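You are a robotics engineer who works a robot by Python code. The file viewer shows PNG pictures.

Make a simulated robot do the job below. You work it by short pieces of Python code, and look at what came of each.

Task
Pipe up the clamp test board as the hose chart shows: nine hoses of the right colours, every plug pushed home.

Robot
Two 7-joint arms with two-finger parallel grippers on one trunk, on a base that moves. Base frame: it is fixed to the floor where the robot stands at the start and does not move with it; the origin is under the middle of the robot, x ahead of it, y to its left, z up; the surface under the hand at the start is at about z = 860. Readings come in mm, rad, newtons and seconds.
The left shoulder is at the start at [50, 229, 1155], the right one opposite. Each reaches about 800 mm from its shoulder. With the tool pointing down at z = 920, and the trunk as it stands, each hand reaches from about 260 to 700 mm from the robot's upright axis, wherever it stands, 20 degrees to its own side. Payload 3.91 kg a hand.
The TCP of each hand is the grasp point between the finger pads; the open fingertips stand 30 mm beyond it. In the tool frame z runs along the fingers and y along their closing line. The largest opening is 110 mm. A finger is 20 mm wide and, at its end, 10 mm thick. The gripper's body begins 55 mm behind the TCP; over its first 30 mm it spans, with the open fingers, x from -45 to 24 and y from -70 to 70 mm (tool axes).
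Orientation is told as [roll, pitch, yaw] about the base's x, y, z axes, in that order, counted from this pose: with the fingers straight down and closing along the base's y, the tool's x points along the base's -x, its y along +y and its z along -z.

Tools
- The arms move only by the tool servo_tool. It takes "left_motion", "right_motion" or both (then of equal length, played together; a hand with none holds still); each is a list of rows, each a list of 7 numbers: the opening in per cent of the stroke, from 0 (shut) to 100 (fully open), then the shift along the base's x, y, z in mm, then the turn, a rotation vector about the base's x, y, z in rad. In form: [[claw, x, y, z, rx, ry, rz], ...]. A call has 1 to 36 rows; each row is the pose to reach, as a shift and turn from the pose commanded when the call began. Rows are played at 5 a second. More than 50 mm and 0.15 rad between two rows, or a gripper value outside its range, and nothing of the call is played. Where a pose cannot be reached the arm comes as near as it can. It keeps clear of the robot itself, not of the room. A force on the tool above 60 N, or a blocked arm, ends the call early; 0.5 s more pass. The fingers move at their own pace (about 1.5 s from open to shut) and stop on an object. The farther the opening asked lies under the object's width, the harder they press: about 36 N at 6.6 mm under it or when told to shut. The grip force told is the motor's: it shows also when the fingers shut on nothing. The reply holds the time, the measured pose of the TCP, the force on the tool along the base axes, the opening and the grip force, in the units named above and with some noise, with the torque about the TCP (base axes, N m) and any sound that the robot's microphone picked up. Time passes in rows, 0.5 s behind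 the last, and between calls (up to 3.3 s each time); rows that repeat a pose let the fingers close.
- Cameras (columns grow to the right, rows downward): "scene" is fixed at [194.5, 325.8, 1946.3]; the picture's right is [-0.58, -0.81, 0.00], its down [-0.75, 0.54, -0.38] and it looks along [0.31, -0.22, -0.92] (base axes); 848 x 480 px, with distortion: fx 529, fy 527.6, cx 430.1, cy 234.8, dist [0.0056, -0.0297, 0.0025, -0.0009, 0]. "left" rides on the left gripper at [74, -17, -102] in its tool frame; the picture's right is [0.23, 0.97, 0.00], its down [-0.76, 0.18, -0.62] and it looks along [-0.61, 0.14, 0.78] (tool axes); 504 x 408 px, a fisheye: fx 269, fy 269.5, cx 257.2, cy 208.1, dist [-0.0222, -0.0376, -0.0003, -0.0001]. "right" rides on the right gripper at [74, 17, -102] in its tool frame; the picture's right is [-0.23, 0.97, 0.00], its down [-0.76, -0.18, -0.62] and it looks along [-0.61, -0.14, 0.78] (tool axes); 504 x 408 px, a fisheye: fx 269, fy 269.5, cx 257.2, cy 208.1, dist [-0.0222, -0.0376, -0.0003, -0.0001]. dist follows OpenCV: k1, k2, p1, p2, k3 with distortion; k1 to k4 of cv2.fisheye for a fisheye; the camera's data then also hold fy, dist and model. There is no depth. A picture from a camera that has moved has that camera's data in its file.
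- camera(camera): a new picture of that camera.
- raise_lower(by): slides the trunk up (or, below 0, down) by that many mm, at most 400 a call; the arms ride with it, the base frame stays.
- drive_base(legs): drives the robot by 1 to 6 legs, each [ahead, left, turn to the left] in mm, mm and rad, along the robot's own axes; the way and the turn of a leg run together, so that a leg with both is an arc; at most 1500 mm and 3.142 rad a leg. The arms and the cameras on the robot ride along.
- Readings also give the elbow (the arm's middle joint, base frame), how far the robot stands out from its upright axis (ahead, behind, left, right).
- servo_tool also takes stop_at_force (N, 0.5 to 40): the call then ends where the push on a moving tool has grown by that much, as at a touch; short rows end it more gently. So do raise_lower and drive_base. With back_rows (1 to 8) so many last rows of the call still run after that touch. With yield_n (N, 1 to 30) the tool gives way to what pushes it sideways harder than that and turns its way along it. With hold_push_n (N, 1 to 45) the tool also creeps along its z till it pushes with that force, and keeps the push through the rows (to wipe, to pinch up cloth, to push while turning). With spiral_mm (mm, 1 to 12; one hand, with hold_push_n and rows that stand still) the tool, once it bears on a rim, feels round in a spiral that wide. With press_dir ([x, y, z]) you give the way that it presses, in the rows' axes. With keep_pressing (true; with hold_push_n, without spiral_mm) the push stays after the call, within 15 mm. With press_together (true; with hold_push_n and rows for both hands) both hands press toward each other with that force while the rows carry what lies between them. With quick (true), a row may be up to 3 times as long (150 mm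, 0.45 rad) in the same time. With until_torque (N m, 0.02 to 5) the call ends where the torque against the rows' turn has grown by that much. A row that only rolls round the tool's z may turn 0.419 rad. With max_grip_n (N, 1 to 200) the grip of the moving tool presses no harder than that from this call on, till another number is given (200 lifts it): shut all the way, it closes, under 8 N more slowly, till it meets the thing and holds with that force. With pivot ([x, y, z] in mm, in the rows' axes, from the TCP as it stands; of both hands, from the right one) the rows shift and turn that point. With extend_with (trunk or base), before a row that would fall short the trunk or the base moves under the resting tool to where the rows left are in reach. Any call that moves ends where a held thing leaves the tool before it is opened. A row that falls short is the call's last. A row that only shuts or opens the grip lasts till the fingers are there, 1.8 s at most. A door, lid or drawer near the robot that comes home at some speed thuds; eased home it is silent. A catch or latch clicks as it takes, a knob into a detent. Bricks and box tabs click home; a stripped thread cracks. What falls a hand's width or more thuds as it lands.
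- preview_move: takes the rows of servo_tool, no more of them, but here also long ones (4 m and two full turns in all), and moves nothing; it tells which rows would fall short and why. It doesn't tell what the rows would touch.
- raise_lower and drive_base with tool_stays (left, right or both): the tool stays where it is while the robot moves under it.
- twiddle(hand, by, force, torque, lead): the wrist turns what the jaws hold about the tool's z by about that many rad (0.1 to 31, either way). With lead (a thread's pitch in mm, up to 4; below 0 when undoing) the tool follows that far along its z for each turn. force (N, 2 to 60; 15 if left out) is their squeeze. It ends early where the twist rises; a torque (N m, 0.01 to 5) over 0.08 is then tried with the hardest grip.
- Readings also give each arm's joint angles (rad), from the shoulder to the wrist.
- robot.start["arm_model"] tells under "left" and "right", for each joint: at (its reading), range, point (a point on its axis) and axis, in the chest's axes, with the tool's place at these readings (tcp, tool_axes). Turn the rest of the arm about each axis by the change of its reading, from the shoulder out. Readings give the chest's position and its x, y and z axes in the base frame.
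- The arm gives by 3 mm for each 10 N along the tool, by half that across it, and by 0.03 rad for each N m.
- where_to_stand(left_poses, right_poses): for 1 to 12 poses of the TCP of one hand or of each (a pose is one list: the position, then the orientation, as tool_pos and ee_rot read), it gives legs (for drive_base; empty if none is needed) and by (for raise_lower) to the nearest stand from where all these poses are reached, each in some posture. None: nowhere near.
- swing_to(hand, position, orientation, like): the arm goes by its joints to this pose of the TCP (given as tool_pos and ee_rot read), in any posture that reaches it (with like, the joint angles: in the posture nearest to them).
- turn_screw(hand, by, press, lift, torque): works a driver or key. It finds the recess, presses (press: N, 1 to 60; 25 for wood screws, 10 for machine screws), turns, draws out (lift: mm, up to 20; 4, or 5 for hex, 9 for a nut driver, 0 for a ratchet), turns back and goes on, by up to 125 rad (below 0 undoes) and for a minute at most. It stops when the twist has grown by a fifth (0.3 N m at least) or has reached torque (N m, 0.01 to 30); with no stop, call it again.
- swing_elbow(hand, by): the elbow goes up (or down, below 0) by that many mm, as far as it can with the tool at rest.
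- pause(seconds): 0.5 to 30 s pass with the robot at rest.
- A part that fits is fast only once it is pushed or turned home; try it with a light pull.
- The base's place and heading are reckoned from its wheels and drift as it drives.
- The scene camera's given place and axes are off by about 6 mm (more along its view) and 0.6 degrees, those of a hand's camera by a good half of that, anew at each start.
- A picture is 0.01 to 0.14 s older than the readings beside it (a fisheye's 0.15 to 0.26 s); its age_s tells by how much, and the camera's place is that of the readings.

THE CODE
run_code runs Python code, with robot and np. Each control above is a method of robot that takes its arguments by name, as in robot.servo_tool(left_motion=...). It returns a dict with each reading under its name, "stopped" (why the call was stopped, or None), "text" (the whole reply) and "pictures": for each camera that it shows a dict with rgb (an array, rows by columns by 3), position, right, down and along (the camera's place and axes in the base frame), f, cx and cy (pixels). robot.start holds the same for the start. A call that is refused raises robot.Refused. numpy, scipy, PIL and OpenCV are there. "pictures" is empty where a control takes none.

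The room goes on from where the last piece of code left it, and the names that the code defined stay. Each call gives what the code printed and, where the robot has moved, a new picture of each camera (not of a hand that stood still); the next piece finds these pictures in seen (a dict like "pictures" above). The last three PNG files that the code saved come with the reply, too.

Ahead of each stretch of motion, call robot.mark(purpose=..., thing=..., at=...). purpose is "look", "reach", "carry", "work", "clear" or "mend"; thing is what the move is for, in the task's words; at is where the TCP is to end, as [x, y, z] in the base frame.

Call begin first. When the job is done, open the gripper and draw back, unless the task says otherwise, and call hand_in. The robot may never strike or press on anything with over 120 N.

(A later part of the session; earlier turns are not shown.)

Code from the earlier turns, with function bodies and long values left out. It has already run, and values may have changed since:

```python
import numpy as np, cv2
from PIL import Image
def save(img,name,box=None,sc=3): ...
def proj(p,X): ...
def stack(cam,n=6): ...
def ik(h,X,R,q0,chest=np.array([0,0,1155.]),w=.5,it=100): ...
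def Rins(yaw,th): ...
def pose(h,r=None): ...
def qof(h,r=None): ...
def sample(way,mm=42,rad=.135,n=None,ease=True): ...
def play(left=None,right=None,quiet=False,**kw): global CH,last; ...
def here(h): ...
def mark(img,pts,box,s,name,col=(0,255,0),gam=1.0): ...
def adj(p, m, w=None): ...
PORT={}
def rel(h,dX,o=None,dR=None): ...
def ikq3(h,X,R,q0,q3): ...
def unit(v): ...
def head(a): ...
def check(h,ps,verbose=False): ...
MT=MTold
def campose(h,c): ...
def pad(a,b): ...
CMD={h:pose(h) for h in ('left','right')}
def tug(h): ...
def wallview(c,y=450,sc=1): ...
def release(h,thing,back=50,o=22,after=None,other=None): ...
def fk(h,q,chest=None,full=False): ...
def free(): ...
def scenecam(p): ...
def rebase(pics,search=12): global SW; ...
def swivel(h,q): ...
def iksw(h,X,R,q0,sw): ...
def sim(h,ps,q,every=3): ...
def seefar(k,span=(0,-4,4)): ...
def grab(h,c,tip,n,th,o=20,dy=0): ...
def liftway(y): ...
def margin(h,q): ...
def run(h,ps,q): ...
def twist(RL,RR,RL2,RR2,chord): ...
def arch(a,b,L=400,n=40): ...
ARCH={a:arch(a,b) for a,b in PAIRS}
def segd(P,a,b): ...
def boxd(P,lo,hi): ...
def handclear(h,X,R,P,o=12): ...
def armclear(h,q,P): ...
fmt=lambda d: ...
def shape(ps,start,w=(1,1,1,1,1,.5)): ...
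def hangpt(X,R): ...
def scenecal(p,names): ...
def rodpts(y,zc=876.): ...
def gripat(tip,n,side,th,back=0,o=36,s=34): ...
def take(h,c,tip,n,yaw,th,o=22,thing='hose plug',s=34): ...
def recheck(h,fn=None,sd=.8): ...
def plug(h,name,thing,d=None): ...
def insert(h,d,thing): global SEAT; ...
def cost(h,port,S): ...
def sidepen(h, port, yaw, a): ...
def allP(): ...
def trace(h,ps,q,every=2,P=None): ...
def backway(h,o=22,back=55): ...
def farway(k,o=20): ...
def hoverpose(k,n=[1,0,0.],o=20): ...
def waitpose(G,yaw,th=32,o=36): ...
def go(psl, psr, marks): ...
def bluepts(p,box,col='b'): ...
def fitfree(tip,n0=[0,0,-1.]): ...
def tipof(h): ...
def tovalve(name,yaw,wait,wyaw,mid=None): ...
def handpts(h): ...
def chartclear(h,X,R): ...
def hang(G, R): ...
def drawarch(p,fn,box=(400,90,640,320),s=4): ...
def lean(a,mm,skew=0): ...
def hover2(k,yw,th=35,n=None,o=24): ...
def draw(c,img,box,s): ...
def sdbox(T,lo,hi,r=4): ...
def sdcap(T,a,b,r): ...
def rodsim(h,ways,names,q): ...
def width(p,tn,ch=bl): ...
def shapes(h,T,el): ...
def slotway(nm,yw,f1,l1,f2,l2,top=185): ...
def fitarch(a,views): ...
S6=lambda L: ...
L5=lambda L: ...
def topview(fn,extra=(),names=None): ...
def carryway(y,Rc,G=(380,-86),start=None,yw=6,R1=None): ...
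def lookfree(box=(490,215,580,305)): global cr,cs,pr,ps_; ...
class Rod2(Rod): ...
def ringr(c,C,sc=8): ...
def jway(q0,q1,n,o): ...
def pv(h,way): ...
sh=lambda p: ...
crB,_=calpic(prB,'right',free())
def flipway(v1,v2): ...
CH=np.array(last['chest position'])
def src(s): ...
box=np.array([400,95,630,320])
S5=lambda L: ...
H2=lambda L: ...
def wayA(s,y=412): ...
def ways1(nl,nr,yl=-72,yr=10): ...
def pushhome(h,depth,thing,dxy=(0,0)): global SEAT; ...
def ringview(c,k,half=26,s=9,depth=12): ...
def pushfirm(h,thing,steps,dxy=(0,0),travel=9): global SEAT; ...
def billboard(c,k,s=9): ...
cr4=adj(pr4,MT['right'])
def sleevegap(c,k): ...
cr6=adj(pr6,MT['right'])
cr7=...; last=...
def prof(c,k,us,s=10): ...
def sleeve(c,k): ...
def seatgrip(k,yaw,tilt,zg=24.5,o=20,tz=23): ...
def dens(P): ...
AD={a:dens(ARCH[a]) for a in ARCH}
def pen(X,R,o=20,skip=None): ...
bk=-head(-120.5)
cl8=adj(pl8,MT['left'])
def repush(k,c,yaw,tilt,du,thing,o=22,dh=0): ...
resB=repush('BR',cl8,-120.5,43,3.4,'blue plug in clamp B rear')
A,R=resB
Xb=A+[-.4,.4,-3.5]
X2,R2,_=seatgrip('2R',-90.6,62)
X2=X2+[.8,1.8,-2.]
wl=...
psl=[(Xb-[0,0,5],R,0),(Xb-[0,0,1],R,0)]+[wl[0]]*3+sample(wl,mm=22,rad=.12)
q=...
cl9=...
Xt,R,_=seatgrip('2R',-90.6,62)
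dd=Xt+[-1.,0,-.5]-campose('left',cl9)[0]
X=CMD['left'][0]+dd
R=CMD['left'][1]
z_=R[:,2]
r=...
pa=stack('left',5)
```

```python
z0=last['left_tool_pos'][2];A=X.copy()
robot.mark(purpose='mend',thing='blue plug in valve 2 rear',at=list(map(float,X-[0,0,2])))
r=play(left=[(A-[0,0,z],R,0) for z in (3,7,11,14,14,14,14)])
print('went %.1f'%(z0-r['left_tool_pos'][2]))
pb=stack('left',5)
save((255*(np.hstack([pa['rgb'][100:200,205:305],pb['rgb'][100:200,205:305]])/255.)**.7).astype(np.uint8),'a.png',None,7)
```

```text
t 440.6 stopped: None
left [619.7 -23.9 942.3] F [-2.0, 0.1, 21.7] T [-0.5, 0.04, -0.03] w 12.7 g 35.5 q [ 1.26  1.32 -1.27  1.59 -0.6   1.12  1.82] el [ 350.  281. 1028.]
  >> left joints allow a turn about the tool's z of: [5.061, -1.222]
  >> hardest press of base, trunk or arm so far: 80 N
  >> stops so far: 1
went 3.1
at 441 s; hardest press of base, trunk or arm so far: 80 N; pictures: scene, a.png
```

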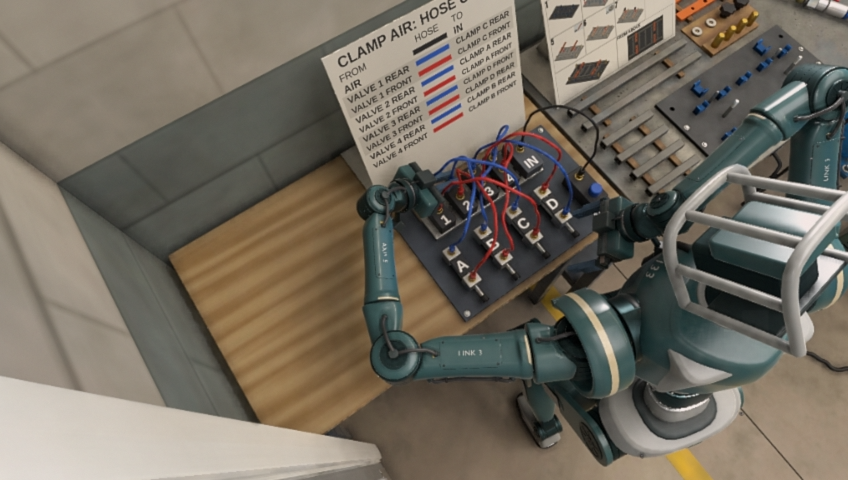

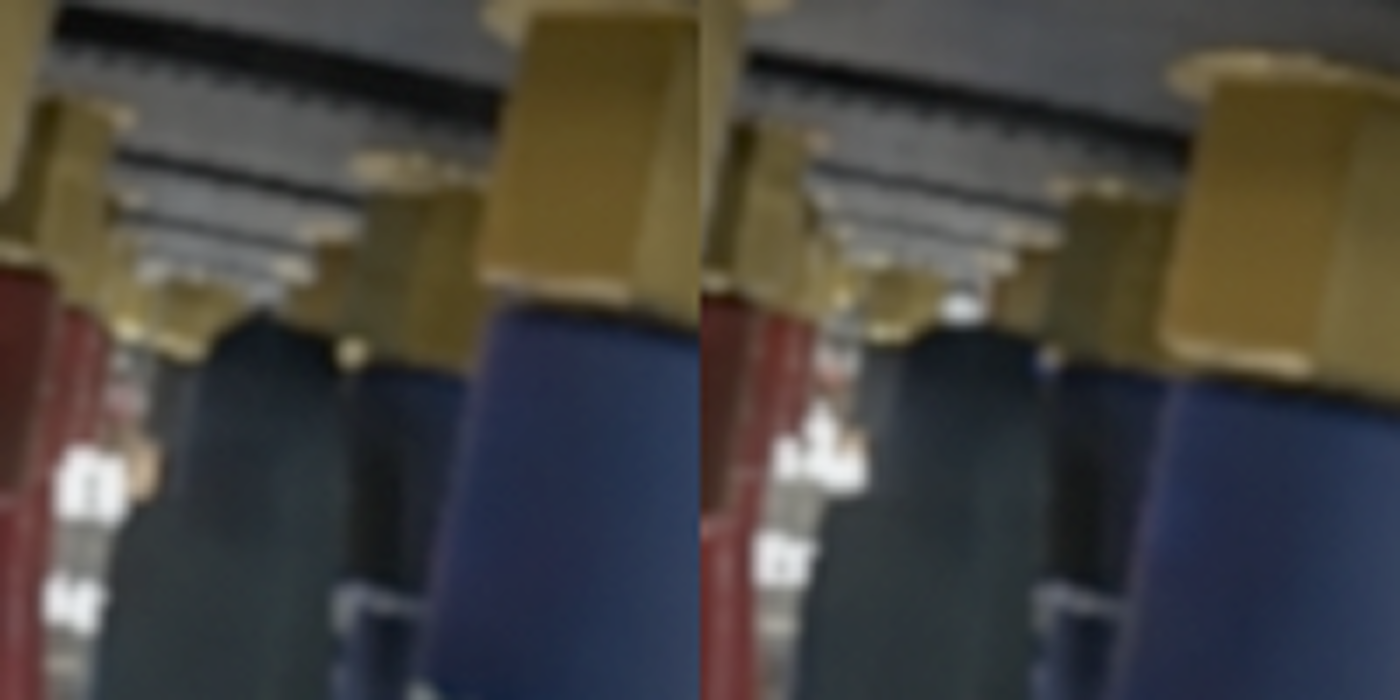

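```python
def vis(k,X,R,o=100):
    cp=X+R@np.array([74,-17,-102.]);best=1e9
    for z in (0,14):
        T=PORT[k]+[0,0,z];L=np.linspace(T,cp,120)[2:]
        for a,P in AD.items():
            own=np.linalg.norm(P[:,:2]-PORT[k][:2],axis=1)+np.maximum(P[:,2]-960,0)<12
            r=np.where(P[:,2]<np.where(P[:,0]>550,942,926),7,3)
            d=segd(P[~own],T,cp)-r[~own];best=min(best,d.min())
        Tt=(L-X)@R
        best=min(best,np.minimum(boxd(Tt,[-10,o*.55,-55],[10,o*.55+14,30]),boxd(Tt,[-10,-o*.55-14,-55],[10,-o*.55,30])).min(),boxd(Tt,[-45,-58,-90],[24,58,-55]).min())
    return best
res=[]
for x in range(560,640,10):
  for y in (110,135):
    for z in (1005,1030,1055):
      for tilt in (40,55):
        Xc=np.array([x,y,z],float);Rc_=Rins(-85,tilt)
        res.append((min(vis('4R',Xc,Rc_),4)+.5*min(vis('3R',Xc,Rc_),4)+.5*min(vis('2R',Xc,Rc_),4),x,y,z,tilt,[round(vis(k,Xc,Rc_),1) for k in ('4R','3R','2R')],round(chartclear('left',Xc,Rc_))))
res.sort(key=lambda a:-a[0])
for a in res[:12]: print(a)
```

```text
(np.float64(6.044577616771657), 580, 135, 1005, 55, [np.float64(2.0), np.float64(4.1), np.float64(6.5)], 92)
(np.float64(5.796622360148019), 580, 135, 1055, 55, [np.float64(1.8), np.float64(4.1), np.float64(6.5)], 104)
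(np.float64(5.708206847773163), 580, 135, 1030, 55, [np.float64(1.7), np.float64(4.1), np.float64(6.5)], 96)
(np.float64(5.6808921087920465), 580, 135, 1030, 40, [np.float64(1.7), np.float64(4.2), np.float64(6.6)], 100)
(np.float64(5.671414329277664), 580, 135, 1005, 40, [np.float64(1.7), np.float64(4.2), np.float64(6.6)], 92)
(np.float64(5.435975333214791), 590, 110, 1005, 40, [np.float64(1.8), np.float64(3.3), np.float64(5.7)], 83)
(np.float64(5.419524424960302), 590, 110, 1030, 40, [np.float64(1.8), np.float64(3.2), np.float64(5.7)], 91)
(np.float64(5.369383529516143), 590, 110, 1030, 55, [np.float64(1.8), np.float64(3.2), np.float64(5.6)], 86)
(np.float64(5.3650055914158195), 590, 110, 1055, 55, [np.float64(1.8), np.float64(3.2), np.float64(5.6)], 95)
(np.float64(5.33574418878245), 590, 110, 1005, 55, [np.float64(1.8), np.float64(3.2), np.float64(5.6)], 78)
(np.float64(4.616056096245859), 590, 135, 1055, 40, [np.float64(1.3), np.float64(2.5), np.float64(5.0)], 99)
(np.float64(4.6084611666877136), 590, 135, 1030, 40, [np.float64(1.3), np.float64(2.6), np.float64(4.7)], 91)
at 441 s; hardest press of base, trunk or arm so far: 80 N; pictures: none, as the robot has not moved
```

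```python
Xb=A+[-.2,0,-3.]
wl=[(Xb,R,21),(Xb+[0,8,8]-z_*30,R,21),(Xb+[0,0,4]-z_*105,R,21),(np.array([606,105,1010.]),Rins(-88,59),50),(np.array([581,135,1020.]),Rins(-85,55),100)]
psl=[(Xb-[0,0,5],R,0),(Xb-[0,0,1],R,0)]+[wl[0]]*3+sample(wl,mm=24,rad=.12)
q=qof('left');em=0
for X_,R_,o in psl[4:]:
    q,e=ik('left',X_,R_,q,CH);el=fk('left',q,CH,True)[2][3];em=max(em,el[1]);print(X_.round(),round(o),el.round(),'chart %.0f'%chartclear('left',X_,R_),pen(X_,R_,o*1.05))
if check('left',psl) and em<335:
    robot.mark(purpose='clear',thing='blue plug in valve 2 rear',at=list(map(float,psl[-1][0])))
    r=play(left=psl+[psl[-1]]*3)
    plF=stack('left',8);clF=adj(plF,MT['left']);prF=stack('right',8);crF=adj(prF,MT['right'])
    Image.fromarray(np.vstack([np.hstack([billboard(clF,k) for k in row]) for row in (('1R','2R','3R','4R','IN'),('1F','2F','3F','4F','DR'),('AR','BR','CR','AF','BF'))])).save('a.png')
    Image.fromarray(np.vstack([np.hstack([billboard(crF,k) for k in row]) for row in (('IN','3R','2R','1R','DR'),('AF','3F','2F','1F','CR'),('AIR','DF','CF','BF','BR'))])).save('b.png')
    psF=stack('scene',6);Image.fromarray(mark(psF['rgb'],[[np.nan,np.nan]],box,5,None,gam=.8)).save('c.png')
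    for nm,c_ in (('left',clF),('right',crF)):
        print(nm,' '.join('%s %.1f'%(k,sleeve(c_,k)) for k in ('1R','1F','2R','2F','3R','3F','4R','4F','IN','AR','BR','CR','AF','BF','CF','DF','DR','AIR')))
```

```text
[619. -22. 940.] 21 [ 350.  278. 1029.] chart 21 {'1Rbody': (-4, 1004), '1Fbody': (3, 1003)}
[619. -10. 948.] 21 [ 346.  281. 1032.] chart 23 {}
[619.  10. 960.] 21 [ 340.  285. 1036.] chart 27 {}
[619.  31. 972.] 21 [ 335.  288. 1039.] chart 31 {}
[620.  52. 983.] 21 [ 331.  290. 1042.] chart 35 {}
[620.  73. 994.] 22 [ 327.  292. 1045.] chart 38 {}
[ 613.   93. 1004.] 39 [ 316.  298. 1049.] chart 50 {}
[ 602.  112. 1013.] 61 [ 301.  304. 1053.] chart 67 {}
[ 587.  129. 1019.] 90 [ 283.  311. 1057.] chart 86 {}
[ 581.  135. 1020.] 100 [ 276.  314. 1058.] chart 92 {}
left 14 rows; err 0.0 pillar 133 elbow z min 1028 end q [ 1.41  1.6  -1.17  1.48 -0.67  1.52  1.9 ] el [ 276.  314. 1058.] | every row is in reach
t 444.1 stopped: None
left [ 579.4  134.2 1021.5] F [0.1, 0.5, 0.4] T [-0.01, 0.01, -0.04] w 100.0 g 0.0 q [ 1.38  1.6  -1.13  1.49 -0.67  1.52  1.91] el [ 276.  317. 1060.]
  >> left joints allow a turn about the tool's z of: [4.887, -1.047]
  >> hardest press of base, trunk or arm so far: 80 N
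  >> stops so far: 1
left 1R 13.7 1F 14.9 2R 14.4 2F 16.7 3R 15.3 3F 11.3 4R 16.0 4F 15.8 IN 15.7 AR 14.4 BR 14.6 CR 14.3 AF 15.6 BF 15.6 CF 13.0 DF 15.5 DR 16.1 AIR 15.1
right 1R 13.5 1F 13.8 2R 13.1 2F 13.5 3R 13.9 3F 13.6 4R 14.7 4F 14.1 IN 13.6 AR 15.2 BR 13.4 CR 12.8 AF 13.5 BF 13.2 CF 13.9 DF 13.1 DR 13.2 AIR 13.9
at 444 s; hardest press of base, trunk or arm so far: 80 N; pictures: scene, left, a.png, b.png, c.png
```

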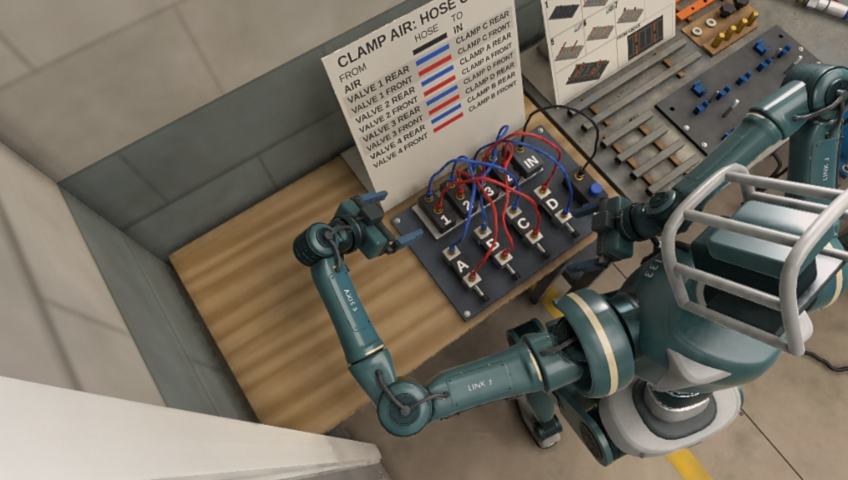

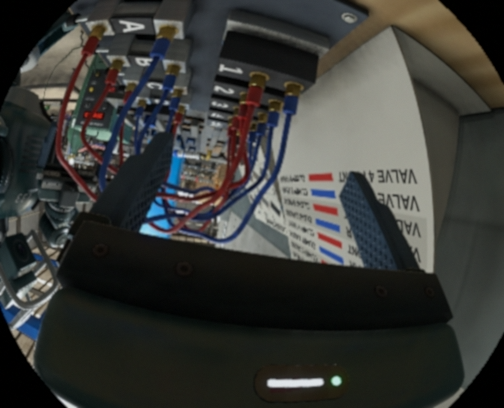

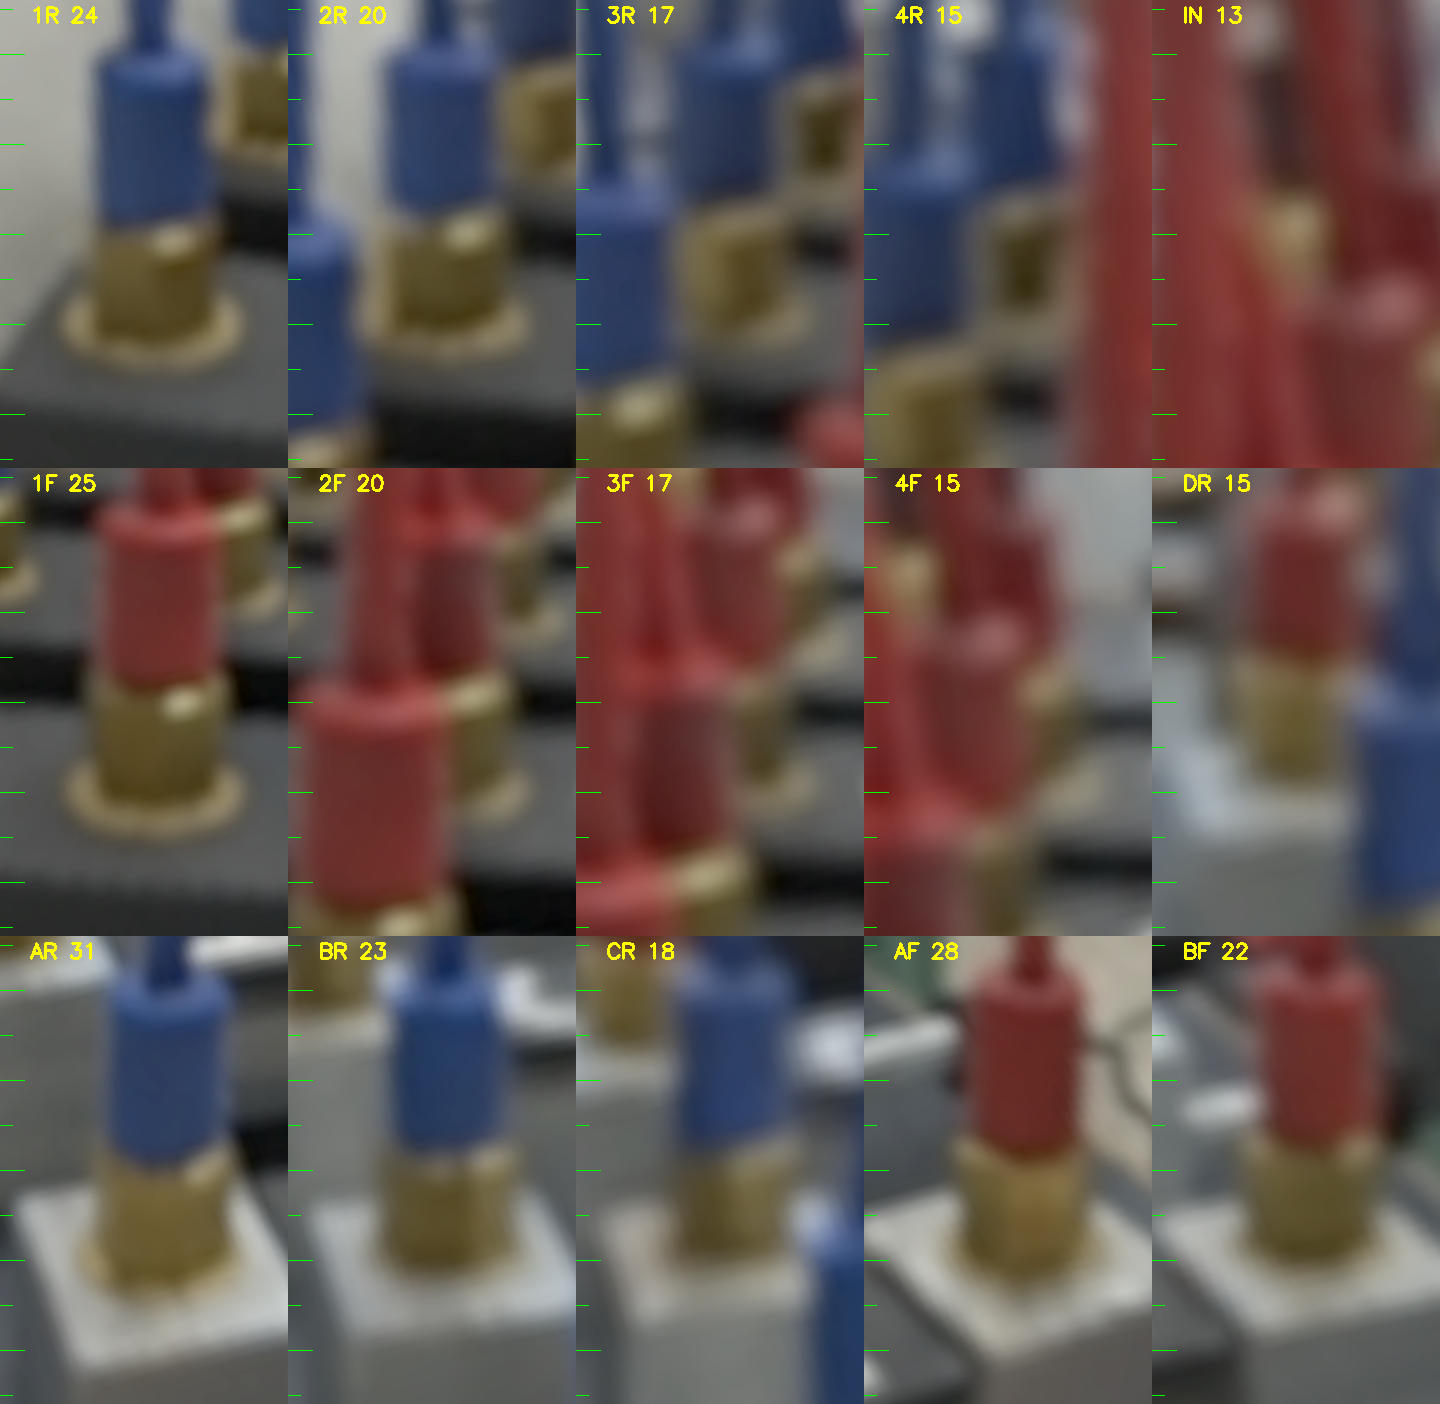

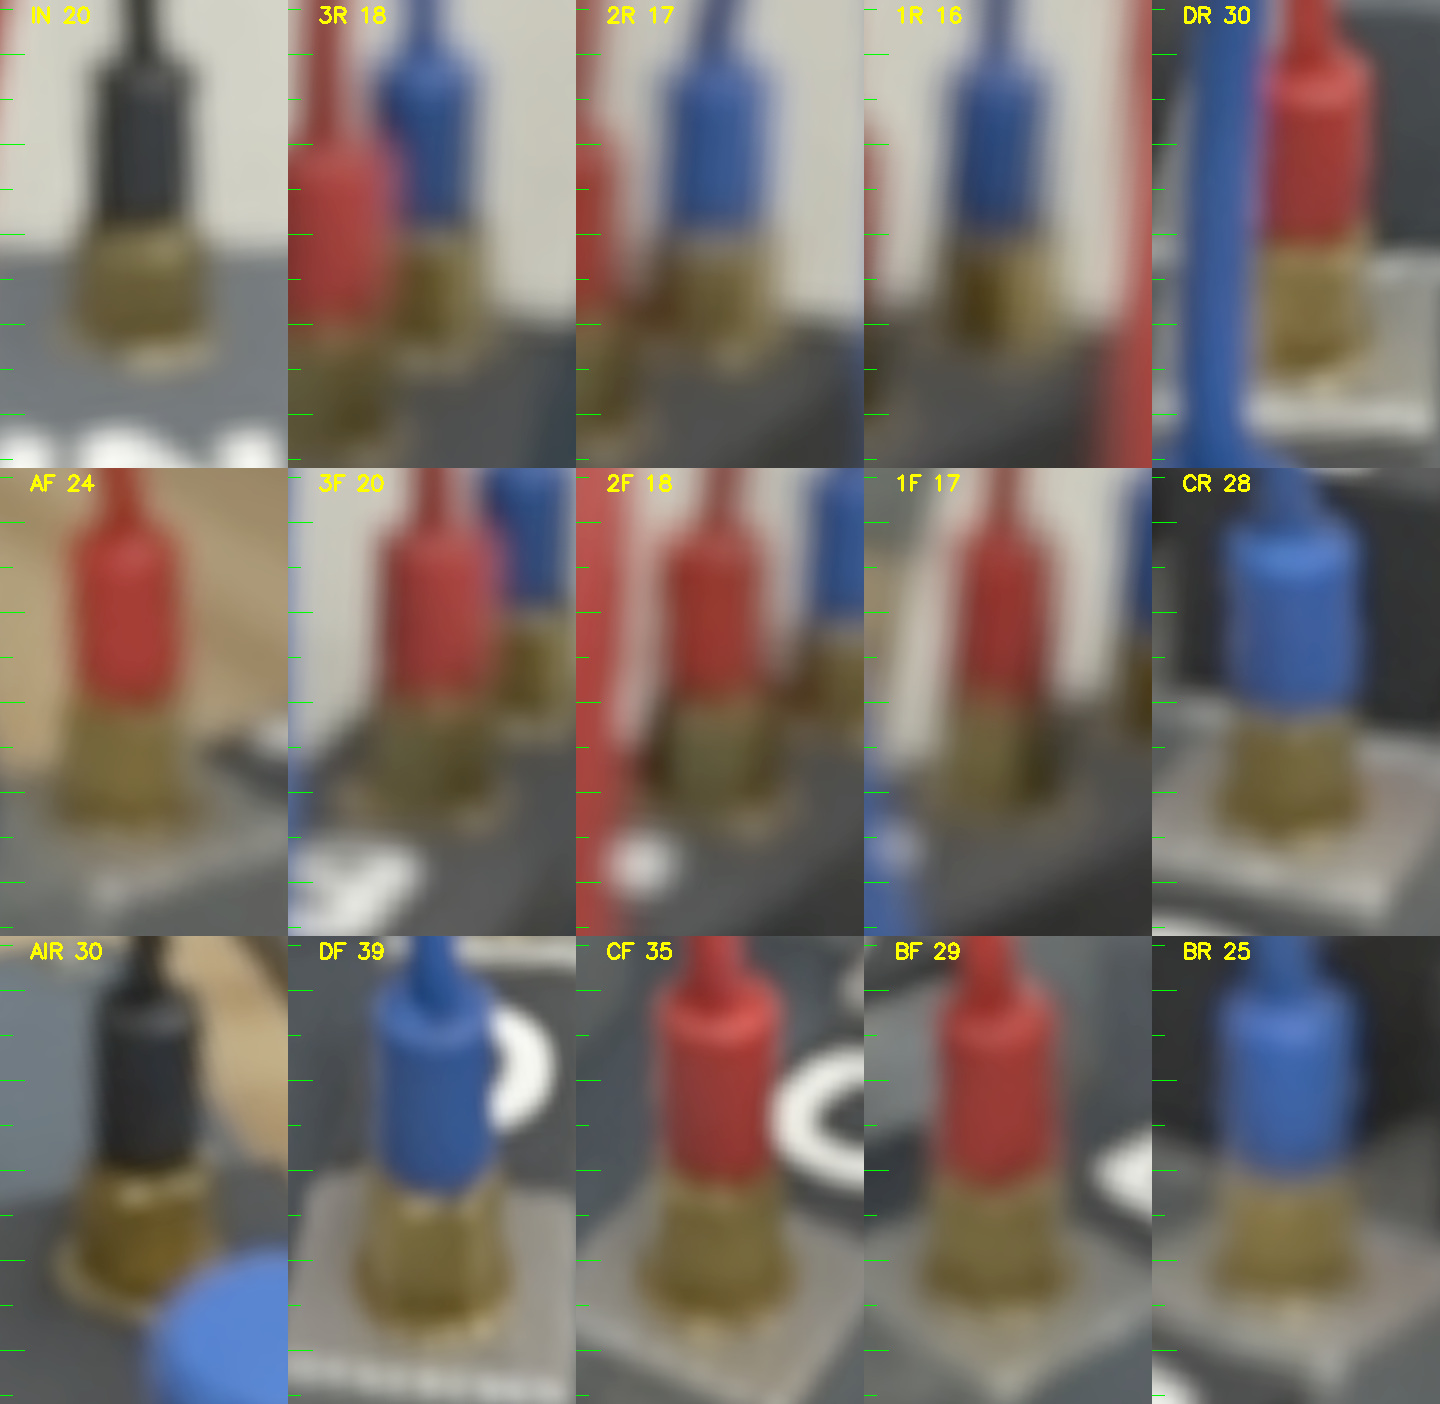

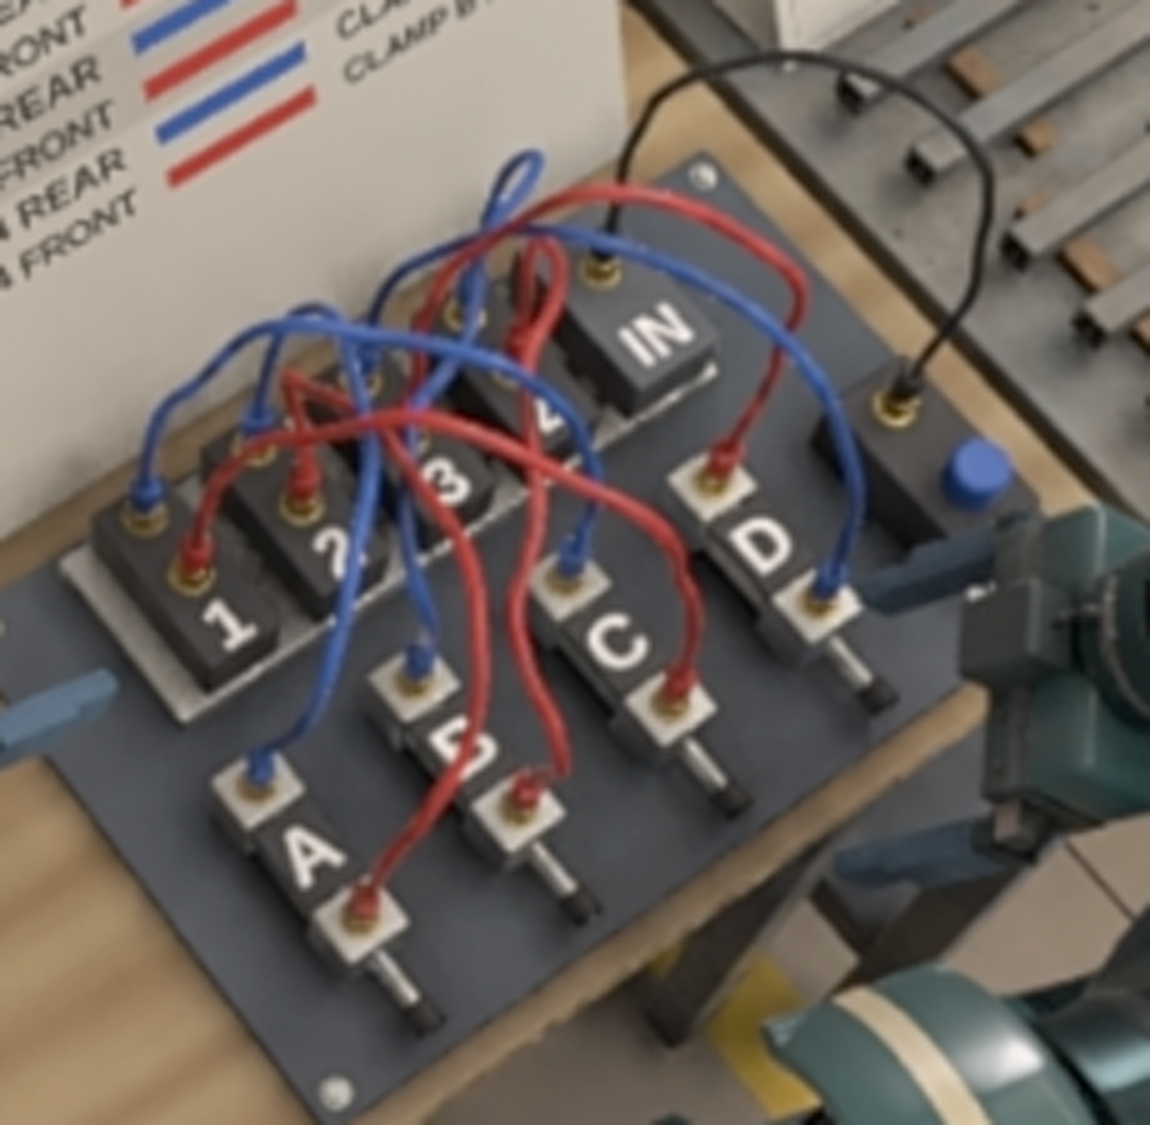

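```python
csF=scenecam(psF)
ARCH['IN']=fitarch('IN',[(csF,S5([(612,215),(628,145),(655,98),(720,68),(790,55),(870,75),(945,115),(985,170),(988,225),(970,295),(930,350)]),.6),
   (crF,np.array([(102,245),(100.5,265),(37,205),(29,250),(29,300),(38,335),(55,351),(72,346)],float),1.5)]);AD['IN']=dens(ARCH['IN'])
def penR(X,R,o=20,lim=12):
    out={}
    for a,P in AD.items():
        T=(P-X)@R
        d=dict(body=boxd(T,[-45,-58,-90],[24,58,-55]),neck=segd(T,np.array([0,0,-100.]),np.array([0,0,-190.]))-40,cam=segd(T,np.array([30,17,-125.]),np.array([80,17,-108.]))-20,
               fing=np.minimum(boxd(T,[-10,o/2,-55],[10,o/2+14,30]),boxd(T,[-10,-o/2-14,-55],[10,-o/2,30])))
        for p_,v in d.items():
            i=v.argmin()
            if v[i]-3<lim: out[a+p_]=(int(round(v[i]-3)),int(P[i,2]))
    return out
print(ARCH['IN'][3:14].round().tolist())
for tilt in (58,63,68):
    X4,R4,_=seatgrip('4R',74.9,tilt);q,e=ik('right',X4,R4,qof('right'),CH);print(tilt,penR(X4,R4),q,e,fk('right',q,CH,True)[2][3].round(),'low %.0f'%(X4+handpts('right')[[*range(8),*range(12,20)]]@R4.T)[:,2].min())
X4,R4,_=seatgrip('4R',74.9,63);z4=R4[:,2]
CMD['right']=pose('right')
w4=[here('right'),(np.array([352,-230,1020.]),Rins(48,32),70),(np.array([385,-335,1040.]),Rins(54,38),35),(np.array([470,-385,1045.]),Rins(64,48),22),(X4-z4*175+[-12,0,0],Rins(73,59),22),(X4-z4*108,R4,22)]
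psr=sample(w4,mm=40,rad=.13);q=qof('right')
for X_,R_,o in psr+[(X4-z4*b,R4,21) for b in (80,50,25,0)]:
    q,e=ik('right',X_,R_,q,CH);print(X_.round(),round(o),q,fk('right',q,CH,True)[2][3].round(),'low %.0f'%(X_+handpts('right')@R_.T)[:,2].min(),penR(X_,R_,o*1.05,30 if len(X_) and np.linalg.norm(X_-X4)>100 else 3))
check('right',psr+[(X4-z4*b,R4,21) for b in (80,50,25,0)])
```

```text
IN cost 4.2 [[606.0, -229.0, 978.0], [608.0, -236.0, 1017.0], [593.0, -248.0, 1053.0], [568.0, -266.0, 1078.0], [532.0, -279.0, 1091.0], [499.0, -297.0, 1079.0], [478.0, -302.0, 1046.0], [467.0, -300.0, 1008.0], [466.0, -295.0, 968.0]]
[[601.0, -228.0, 948.0], [602.0, -228.0, 958.0], [604.0, -228.0, 968.0], [606.0, -229.0, 978.0], [607.0, -230.0, 988.0], [608.0, -232.0, 998.0], [609.0, -234.0, 1008.0], [608.0, -236.0, 1017.0], [606.0, -239.0, 1027.0], [603.0, -242.0, 1036.0], [598.0, -245.0, 1044.0]]
58 {'INbody': (-20, 1002), 'INneck': (-8, 1005), 'INfing': (2, 978), '4Rfing': (6, 950), '4Ffing': (5, 953)} [ 1.83  0.21 -1.95  1.61 -1.57  0.19 -3.  ] 61.331613034495824 [ 338. -548. 1123.] low 912
63 {'INbody': (-18, 1002), 'INneck': (-1, 995), 'INfing': (2, 978), '4Rfing': (6, 948), '4Ffing': (6, 953)} [ 1.83  0.22 -2.01  1.62 -1.57  0.04 -3.  ] 58.984804062121334 [ 337. -550. 1124.] low 899
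68 {'INbody': (-13, 1000), 'INneck': (4, 982), 'INfing': (3, 973), '4Rfing': (6, 945), '4Ffing': (6, 950)} [ 1.98  0.02 -2.37  1.3  -2.33 -0.63 -1.99] 0.006246054018244374 [ 345. -494. 1162.] low 886
[ 340. -177. 1003.] 91 [ 2.34  0.23 -1.67  2.28 -1.44  0.86 -2.04] [ 262. -531. 1265.] low 972 {'3Rfing': (25, 974)}
[ 348. -213. 1015.] 77 [ 2.31  0.39 -1.66  2.31 -1.37  0.89 -2.23] [ 248. -577. 1249.] low 985 {}
[ 357. -251. 1025.] 63 [ 2.27  0.56 -1.66  2.33 -1.31  0.92 -2.42] [ 228. -621. 1226.] low 994 {}
[ 366. -289. 1033.] 52 [ 2.22  0.72 -1.65  2.34 -1.26  0.94 -2.63] [ 202. -659. 1199.] low 1002 {}
[ 380. -326. 1039.] 39 [ 2.16  0.87 -1.64  2.31 -1.2   0.97 -2.85] [ 177. -686. 1171.] low 1009 {}
[ 405. -356. 1042.] 31 [ 1.53  0.87 -1.    2.22 -1.35  1.3  -3.  ] [ 208. -698. 1053.] low 1013 {}
[ 438. -377. 1044.] 26 [ 1.14  0.57 -0.51  2.13 -1.57  1.69 -3.  ] [ 260. -643.  957.] low 1016 {}
[ 477. -385. 1045.] 22 [ 1.23  0.65 -0.67  2.07 -1.57  1.48 -3.  ] [ 251. -660.  982.] low 1018 {}
[ 513. -371. 1040.] 22 [ 1.42  0.74 -1.02  2.02 -1.57  1.13 -3.  ] [ 240. -677. 1027.] low 1014 {}
[ 545. -348. 1031.] 22 [ 1.7   0.76 -1.47  1.99 -1.57  0.71 -3.  ] [ 238. -677. 1086.] low 999 {}
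[ 569. -320. 1018.] 22 [ 1.92  0.66 -1.86  1.93 -1.57  0.31 -3.  ] [ 251. -656. 1136.] low 978 {'INbody': (29, 1079)}
[ 584. -287. 1001.] 22 [ 1.96  0.53 -2.    1.87 -1.57  0.12 -3.  ] [ 274. -629. 1151.] low 956 {'INbody': (20, 1083), 'INfing': (26, 1002)}
[ 587. -276.  994.] 22 [ 1.96  0.49 -2.03  1.84 -1.57  0.07 -3.  ] [ 282. -620. 1152.] low 948 {'INbody': (21, 1081), 'INfing': (15, 992)}
[ 594. -252.  982.] 21 [ 1.93  0.42 -2.02  1.79 -1.57  0.06 -3.  ] [ 298. -603. 1146.] low 935 {'INfing': (2, 980)}
[ 601. -226.  968.] 21 [ 1.89  0.35 -2.02  1.73 -1.57  0.05 -3.  ] [ 314. -584. 1139.] low 922 {'INfing': (2, 980)}
[ 607. -204.  957.] 21 [ 1.86  0.28 -2.01  1.67 -1.57  0.04 -3.  ] [ 326. -567. 1131.] low 910 {'INbody': (-5, 1019), 'INfing': (2, 980)}
[ 612. -183.  945.] 21 [ 1.83  0.22 -2.01  1.62 -1.57  0.04 -3.  ] [ 337. -550. 1124.] low 899 {'INbody': (-18, 1002), 'INneck': (-1, 995), 'INfing': (3, 980)}
right 17 rows; err 82.2 pillar 1000000000 elbow z min 957 end q [ 1.83  0.22 -2.01  1.62 -1.57  0.04 -3.  ] el [ 337. -550. 1124.] | right hand would fall short: row 7, 8, 9, 10, 11, 12, 13, 14, 15, 16, 17 (row 7: joint 7 at its end (1 is at the shoulder); short by 29.0 mm and 0.07 rad; another posture of the arm reaches the last pose; with extend_with the robot looks for a place from which the rows are in reach)
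at 444 s; hardest press of base, trunk or arm so far: 80 N; pictures: scene
```

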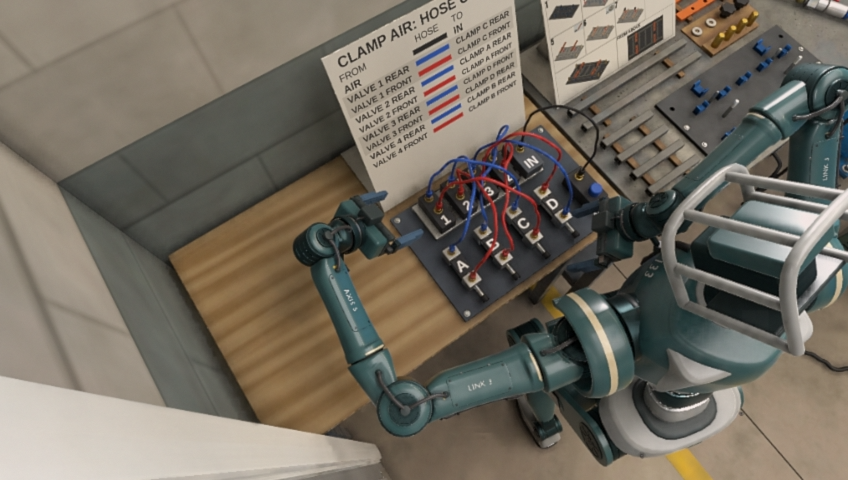

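```python
X4,R4,_=seatgrip('4R',74.9,65);z4=R4[:,2]
qn=qof('right');print(qn,CH)
for q3 in (-2.4,-2.1,-1.8,-1.5,-1.2):
    out=[]
    for b in (170,108,0):
        q,e=ikq3('right',X4-z4*b,R4,np.array([1.9,.2,q3,1.4,-2.3,-.6,-2.]),q3);out.append('%s e%.0f el %s'%(q,e,fk('right',q,CH,True)[2][3].round()))
    print(q3);print('\n'.join(out))
```

```text
[ 2.36  0.13 -1.67  2.24 -1.48  0.84 -1.93] [  75.6 -188.9 1052.5]
-2.4
[ 2.19  0.43 -2.4   1.51 -2.71 -0.8  -1.74] e0 el [ 267. -599. 1207.]
[ 2.13  0.28 -2.4   1.47 -2.56 -0.71 -1.83] e0 el [ 298. -562. 1201.]
[ 2.01 -0.   -2.4   1.3  -2.37 -0.63 -1.93] e0 el [ 343. -486. 1171.]
-2.1
[ 2.12  0.48 -2.29  1.51 -2.86 -0.77 -1.64] e1 el [ 266. -614. 1189.]
[ 2.03  0.37 -2.21  1.47 -2.86 -0.66 -1.63] e0 el [ 298. -587. 1172.]
[ 1.87  0.12 -2.14  1.3  -2.86 -0.53 -1.63] e0 el [ 346. -522. 1133.]
-1.8
[ 2.12  0.49 -2.28  1.51 -2.86 -0.77 -1.64] e2 el [ 266. -615. 1188.]
[ 2.02  0.37 -2.21  1.47 -2.86 -0.65 -1.64] e2 el [ 298. -588. 1170.]
[ 1.86  0.12 -2.13  1.3  -2.86 -0.53 -1.63] e1 el [ 346. -523. 1132.]
-1.5
[ 2.11  0.49 -2.27  1.51 -2.86 -0.76 -1.64] e3 el [ 266. -616. 1186.]
[ 2.02  0.37 -2.2   1.47 -2.86 -0.65 -1.64] e3 el [ 298. -589. 1169.]
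[ 1.86  0.13 -2.13  1.3  -2.86 -0.52 -1.64] e3 el [ 346. -524. 1130.]
-1.2
[ 2.11  0.49 -2.27  1.51 -2.86 -0.76 -1.64] e5 el [ 266. -617. 1185.]
[ 2.01  0.38 -2.2   1.47 -2.86 -0.65 -1.65] e4 el [ 298. -590. 1167.]
[ 1.85  0.13 -2.12  1.31 -2.86 -0.52 -1.64] e4 el [ 346. -525. 1129.]
at 444 s; hardest press of base, trunk or arm so far: 80 N; pictures: none, as the robot has not moved
```

```python
def sleeve2(c,k,u0,u1):
    H,p,el=prof(c,k,np.arange(u0,u1+.1,.5));f=p[:,2]-p[:,0]
    h0=14-6*np.tan(el);lo=f[(H>h0-7)&(H<h0-3)].mean();hi=f[(H>h0+6)&(H<h0+10)].mean()
    m=(H>h0-3)&(H<h0+6);return h0+6-np.clip((f[m]-lo)/(hi-lo),-.2,1.2).sum()*.1+6*np.tan(el)
for nm,c_ in (('prB',crB),('pr4',cr4),('pr6',cr6),('pr7',cr7),('prF',crF)):
    print(nm,' '.join('%s %.1f'%(k,sleeve2(c_,k,2,4.5)) for k in ('1R','2R','3R','4R')),'IN %.1f 4F %.1f'%(sleeve(c_,'IN'),sleeve(c_,'4F')))
P=allP();Xr,Rr=pose('right')
print('now',{k:round(v) for k,v in handclear('right',Xr,Rr,P,110).items()},'left',{k:round(v) for k,v in handclear('left',*pose('left'),P,110).items()})
for d,yw,th in (([0,-30,90],48,25),([-5,-60,90],48,25),([0,-40,120],48,25),([-10,-80,70],48,25)):
    Xc=Xr+d;Rc_=Rins(yw,th);print(d,round(min(handclear('right',Xc,Rc_,P,110).values())),pv('right',[here('right'),(Xc,Rc_,100)]))
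```

```text
prB 1R 16.0 2R 15.5 3R 14.8 4R 16.5 IN 14.6 4F 14.4
pr4 1R 14.8 2R 14.1 3R 13.8 4R 14.8 IN 13.4 4F 13.3
pr6 1R 13.9 2R 14.8 3R 15.2 4R 15.5 IN 13.5 4F 13.8
pr7 1R 13.5 2R 15.0 3R 13.9 4R 15.6 IN 13.5 4F 14.6
prF 1R 13.5 2R 13.4 3R 13.7 4R 16.8 IN 13.6 4F 14.1
now {'fing': 33, 'body': 77, 'neck': 121, 'cam': 178} left {'fing': 69, 'body': 132, 'neck': 170, 'cam': 212}
[0, -30, 90] 63 ok
[-5, -60, 90] 79 ok
[0, -40, 120] 84 row 3 (row 3: the arm would meet the robot's body; short by 28.0 mm and 0.035 rad; the last pose is in reach w
[-10, -80, 70] 85 ok
at 444 s; hardest press of base, trunk or arm so far: 80 N; pictures: scene
```

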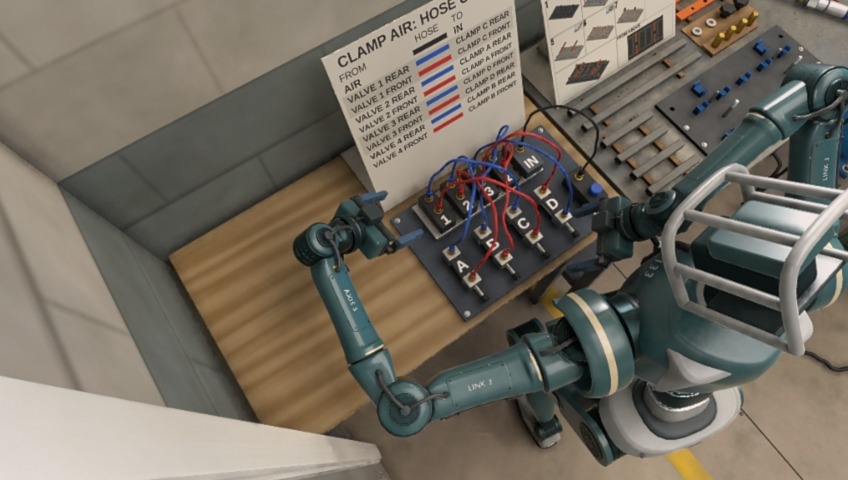

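```python
def visR(k,X,R,o=100):
    cp=X+R@np.array([74,17,-102.]);best=1e9
    for z in (0,14,30):
        T=PORT[k]+[0,0,z];L=np.linspace(T,cp,200)[2:]
        for a,P in AD.items():
            own=np.linalg.norm(P[:,:2]-PORT[k][:2],axis=1)+np.maximum(P[:,2]-975,0)<12
            r=np.where(P[:,2]<np.where(P[:,0]>550,942,926),7,3)
            d=segd(P[~own],T,cp)-r[~own];best=min(best,d.min())
        Tt=(L-X)@R
        best=min(best,np.minimum(boxd(Tt,[-10,o*.55,-55],[10,o*.55+14,30]),boxd(Tt,[-10,-o*.55-14,-55],[10,-o*.55,30])).min()*2,2*boxd(Tt,[-45,-58,-90],[24,58,-55]).min())
    return best
res=[];P=allP()
for x in (320,335,350):
  for y in range(-330,-200,15):
    for z in (1010,1040,1070):
      for yw in (25,35,48):
        Xc=np.array([x,y,z],float);Rc_=Rins(yw,28);cl_=min(handclear('right',Xc,Rc_,P,110).values())
        if cl_>70: res.append((round(min(visR('4R',Xc,Rc_),7)+.5*min(visR('3R',Xc,Rc_),6)+.3*min(visR('2R',Xc,Rc_),6),1),x,y,z,yw,[round(float(visR(k,Xc,Rc_)),1) for k in ('4R','3R','2R')],round(cl_)))
res.sort(key=lambda a:-a[0])
for a in res[:14]: print(a,pv('right',[here('right'),(np.array(a[1:4],float),Rins(a[4],28),100)])[:60])
```

```text
(11.8, 320, -330, 1070, 35, [9.9, 13.1, 6.3], 119) ok
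(11.8, 320, -315, 1070, 35, [8.0, 8.6, 11.0], 111) ok
(11.8, 320, -285, 1070, 48, [7.6, 8.8, 10.9], 88) ok
(11.8, 335, -330, 1040, 25, [8.6, 7.7, 6.0], 110) ok
(11.8, 335, -330, 1070, 25, [8.0, 9.1, 10.9], 114) ok
(11.8, 335, -315, 1070, 35, [9.5, 12.0, 7.5], 98) ok
(11.8, 335, -285, 1070, 48, [9.5, 12.3, 6.5], 74) ok
(11.8, 350, -330, 1070, 25, [9.6, 12.5, 6.7], 101) ok
(11.8, 350, -300, 1040, 35, [8.4, 9.4, 6.3], 74) ok
(11.8, 350, -300, 1070, 35, [7.8, 10.0, 8.9], 78) ok
(np.float64(11.7), 320, -285, 1040, 48, [8.2, 9.3, 5.8], 82) ok
(np.float64(11.6), 320, -300, 1070, 48, [9.9, 13.2, 5.3], 91) ok
(np.float64(11.5), 350, -330, 1040, 25, [9.6, 9.1, 5.1], 96) ok
(np.float64(11.4), 335, -315, 1040, 35, [9.5, 7.6, 4.7], 95) ok
at 444 s; hardest press of base, trunk or arm so far: 80 N; pictures: scene
```

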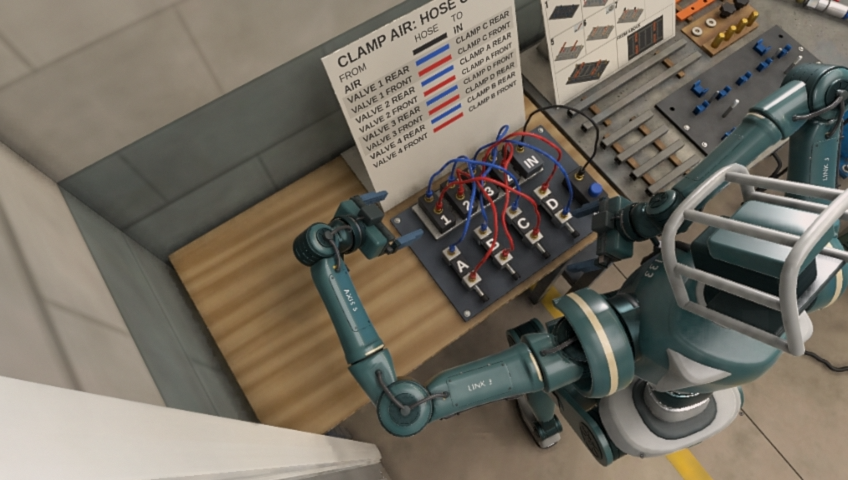

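```python
wr=[here('right'),(np.array([333,-230,1025.]),Rins(44,28),100),(np.array([335,-315,1045.]),Rins(35,28),100)]
psr=sample(wr,mm=34)
print([round(min(handclear('right',X_,R_,P,110).values())) for X_,R_,o in psr])
if check('right',psr):
    robot.mark(purpose='clear',thing='clamp test board',at=list(map(float,psr[-1][0])))
    r=play(right=psr+[psr[-1]])
    prG=stack('right',10);crG=adj(prG,MT['right'])
    Image.fromarray(np.vstack([np.hstack([billboard(crG,k) for k in row]) for row in (('IN','4R','3R','2R','1R'),('AIR','4F','3F','2F','1F'))])).save('a.png')
    save((255*(prG['rgb']/255.)**.7).astype(np.uint8),'b.png',(150,90,400,260),5)
    print(' '.join('%s %.1f'%(k,sleeve(crG,k)) for k in ('1R','1F','2R','2F','3R','3F','4R','4F','IN','AR','BR','CR','AF','BF','CF','DF','DR','AIR')))
```

```text
[29, 38, 59, 72, 75, 88, 95]
right 7 rows; err 0.0 pillar 1000000000 elbow z min 1226 end q [ 2.37  0.73 -1.63  2.39 -1.17  1.13 -2.33] el [ 177. -654. 1226.] | every row is in reach
t 445.9 stopped: None
right [ 337.4 -315.4 1045.6] F [0.5, 0.2, -0.1] T [0.01, 0.0, -0.01] w 100.3 g 0.1 q [ 2.36  0.74 -1.62  2.38 -1.16  1.13 -2.34] el [ 178. -657. 1224.]
  >> right joints allow a turn about the tool's z of: [5.76, -0.698]
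  >> hardest press of base, trunk or arm so far: 80 N
  >> stops so far: 1
1R 13.4 1F 14.3 2R 13.7 2F 14.1 3R 13.7 3F 12.0 4R 14.5 4F 12.8 IN 13.7 AR 14.8 BR 18.3 CR 12.8 AF 14.0 BF 12.7 CF 9.7 DF 12.9 DR 13.5 AIR 14.6
at 446 s; hardest press of base, trunk or arm so far: 80 N; pictures: scene, right, a.png, b.png
```

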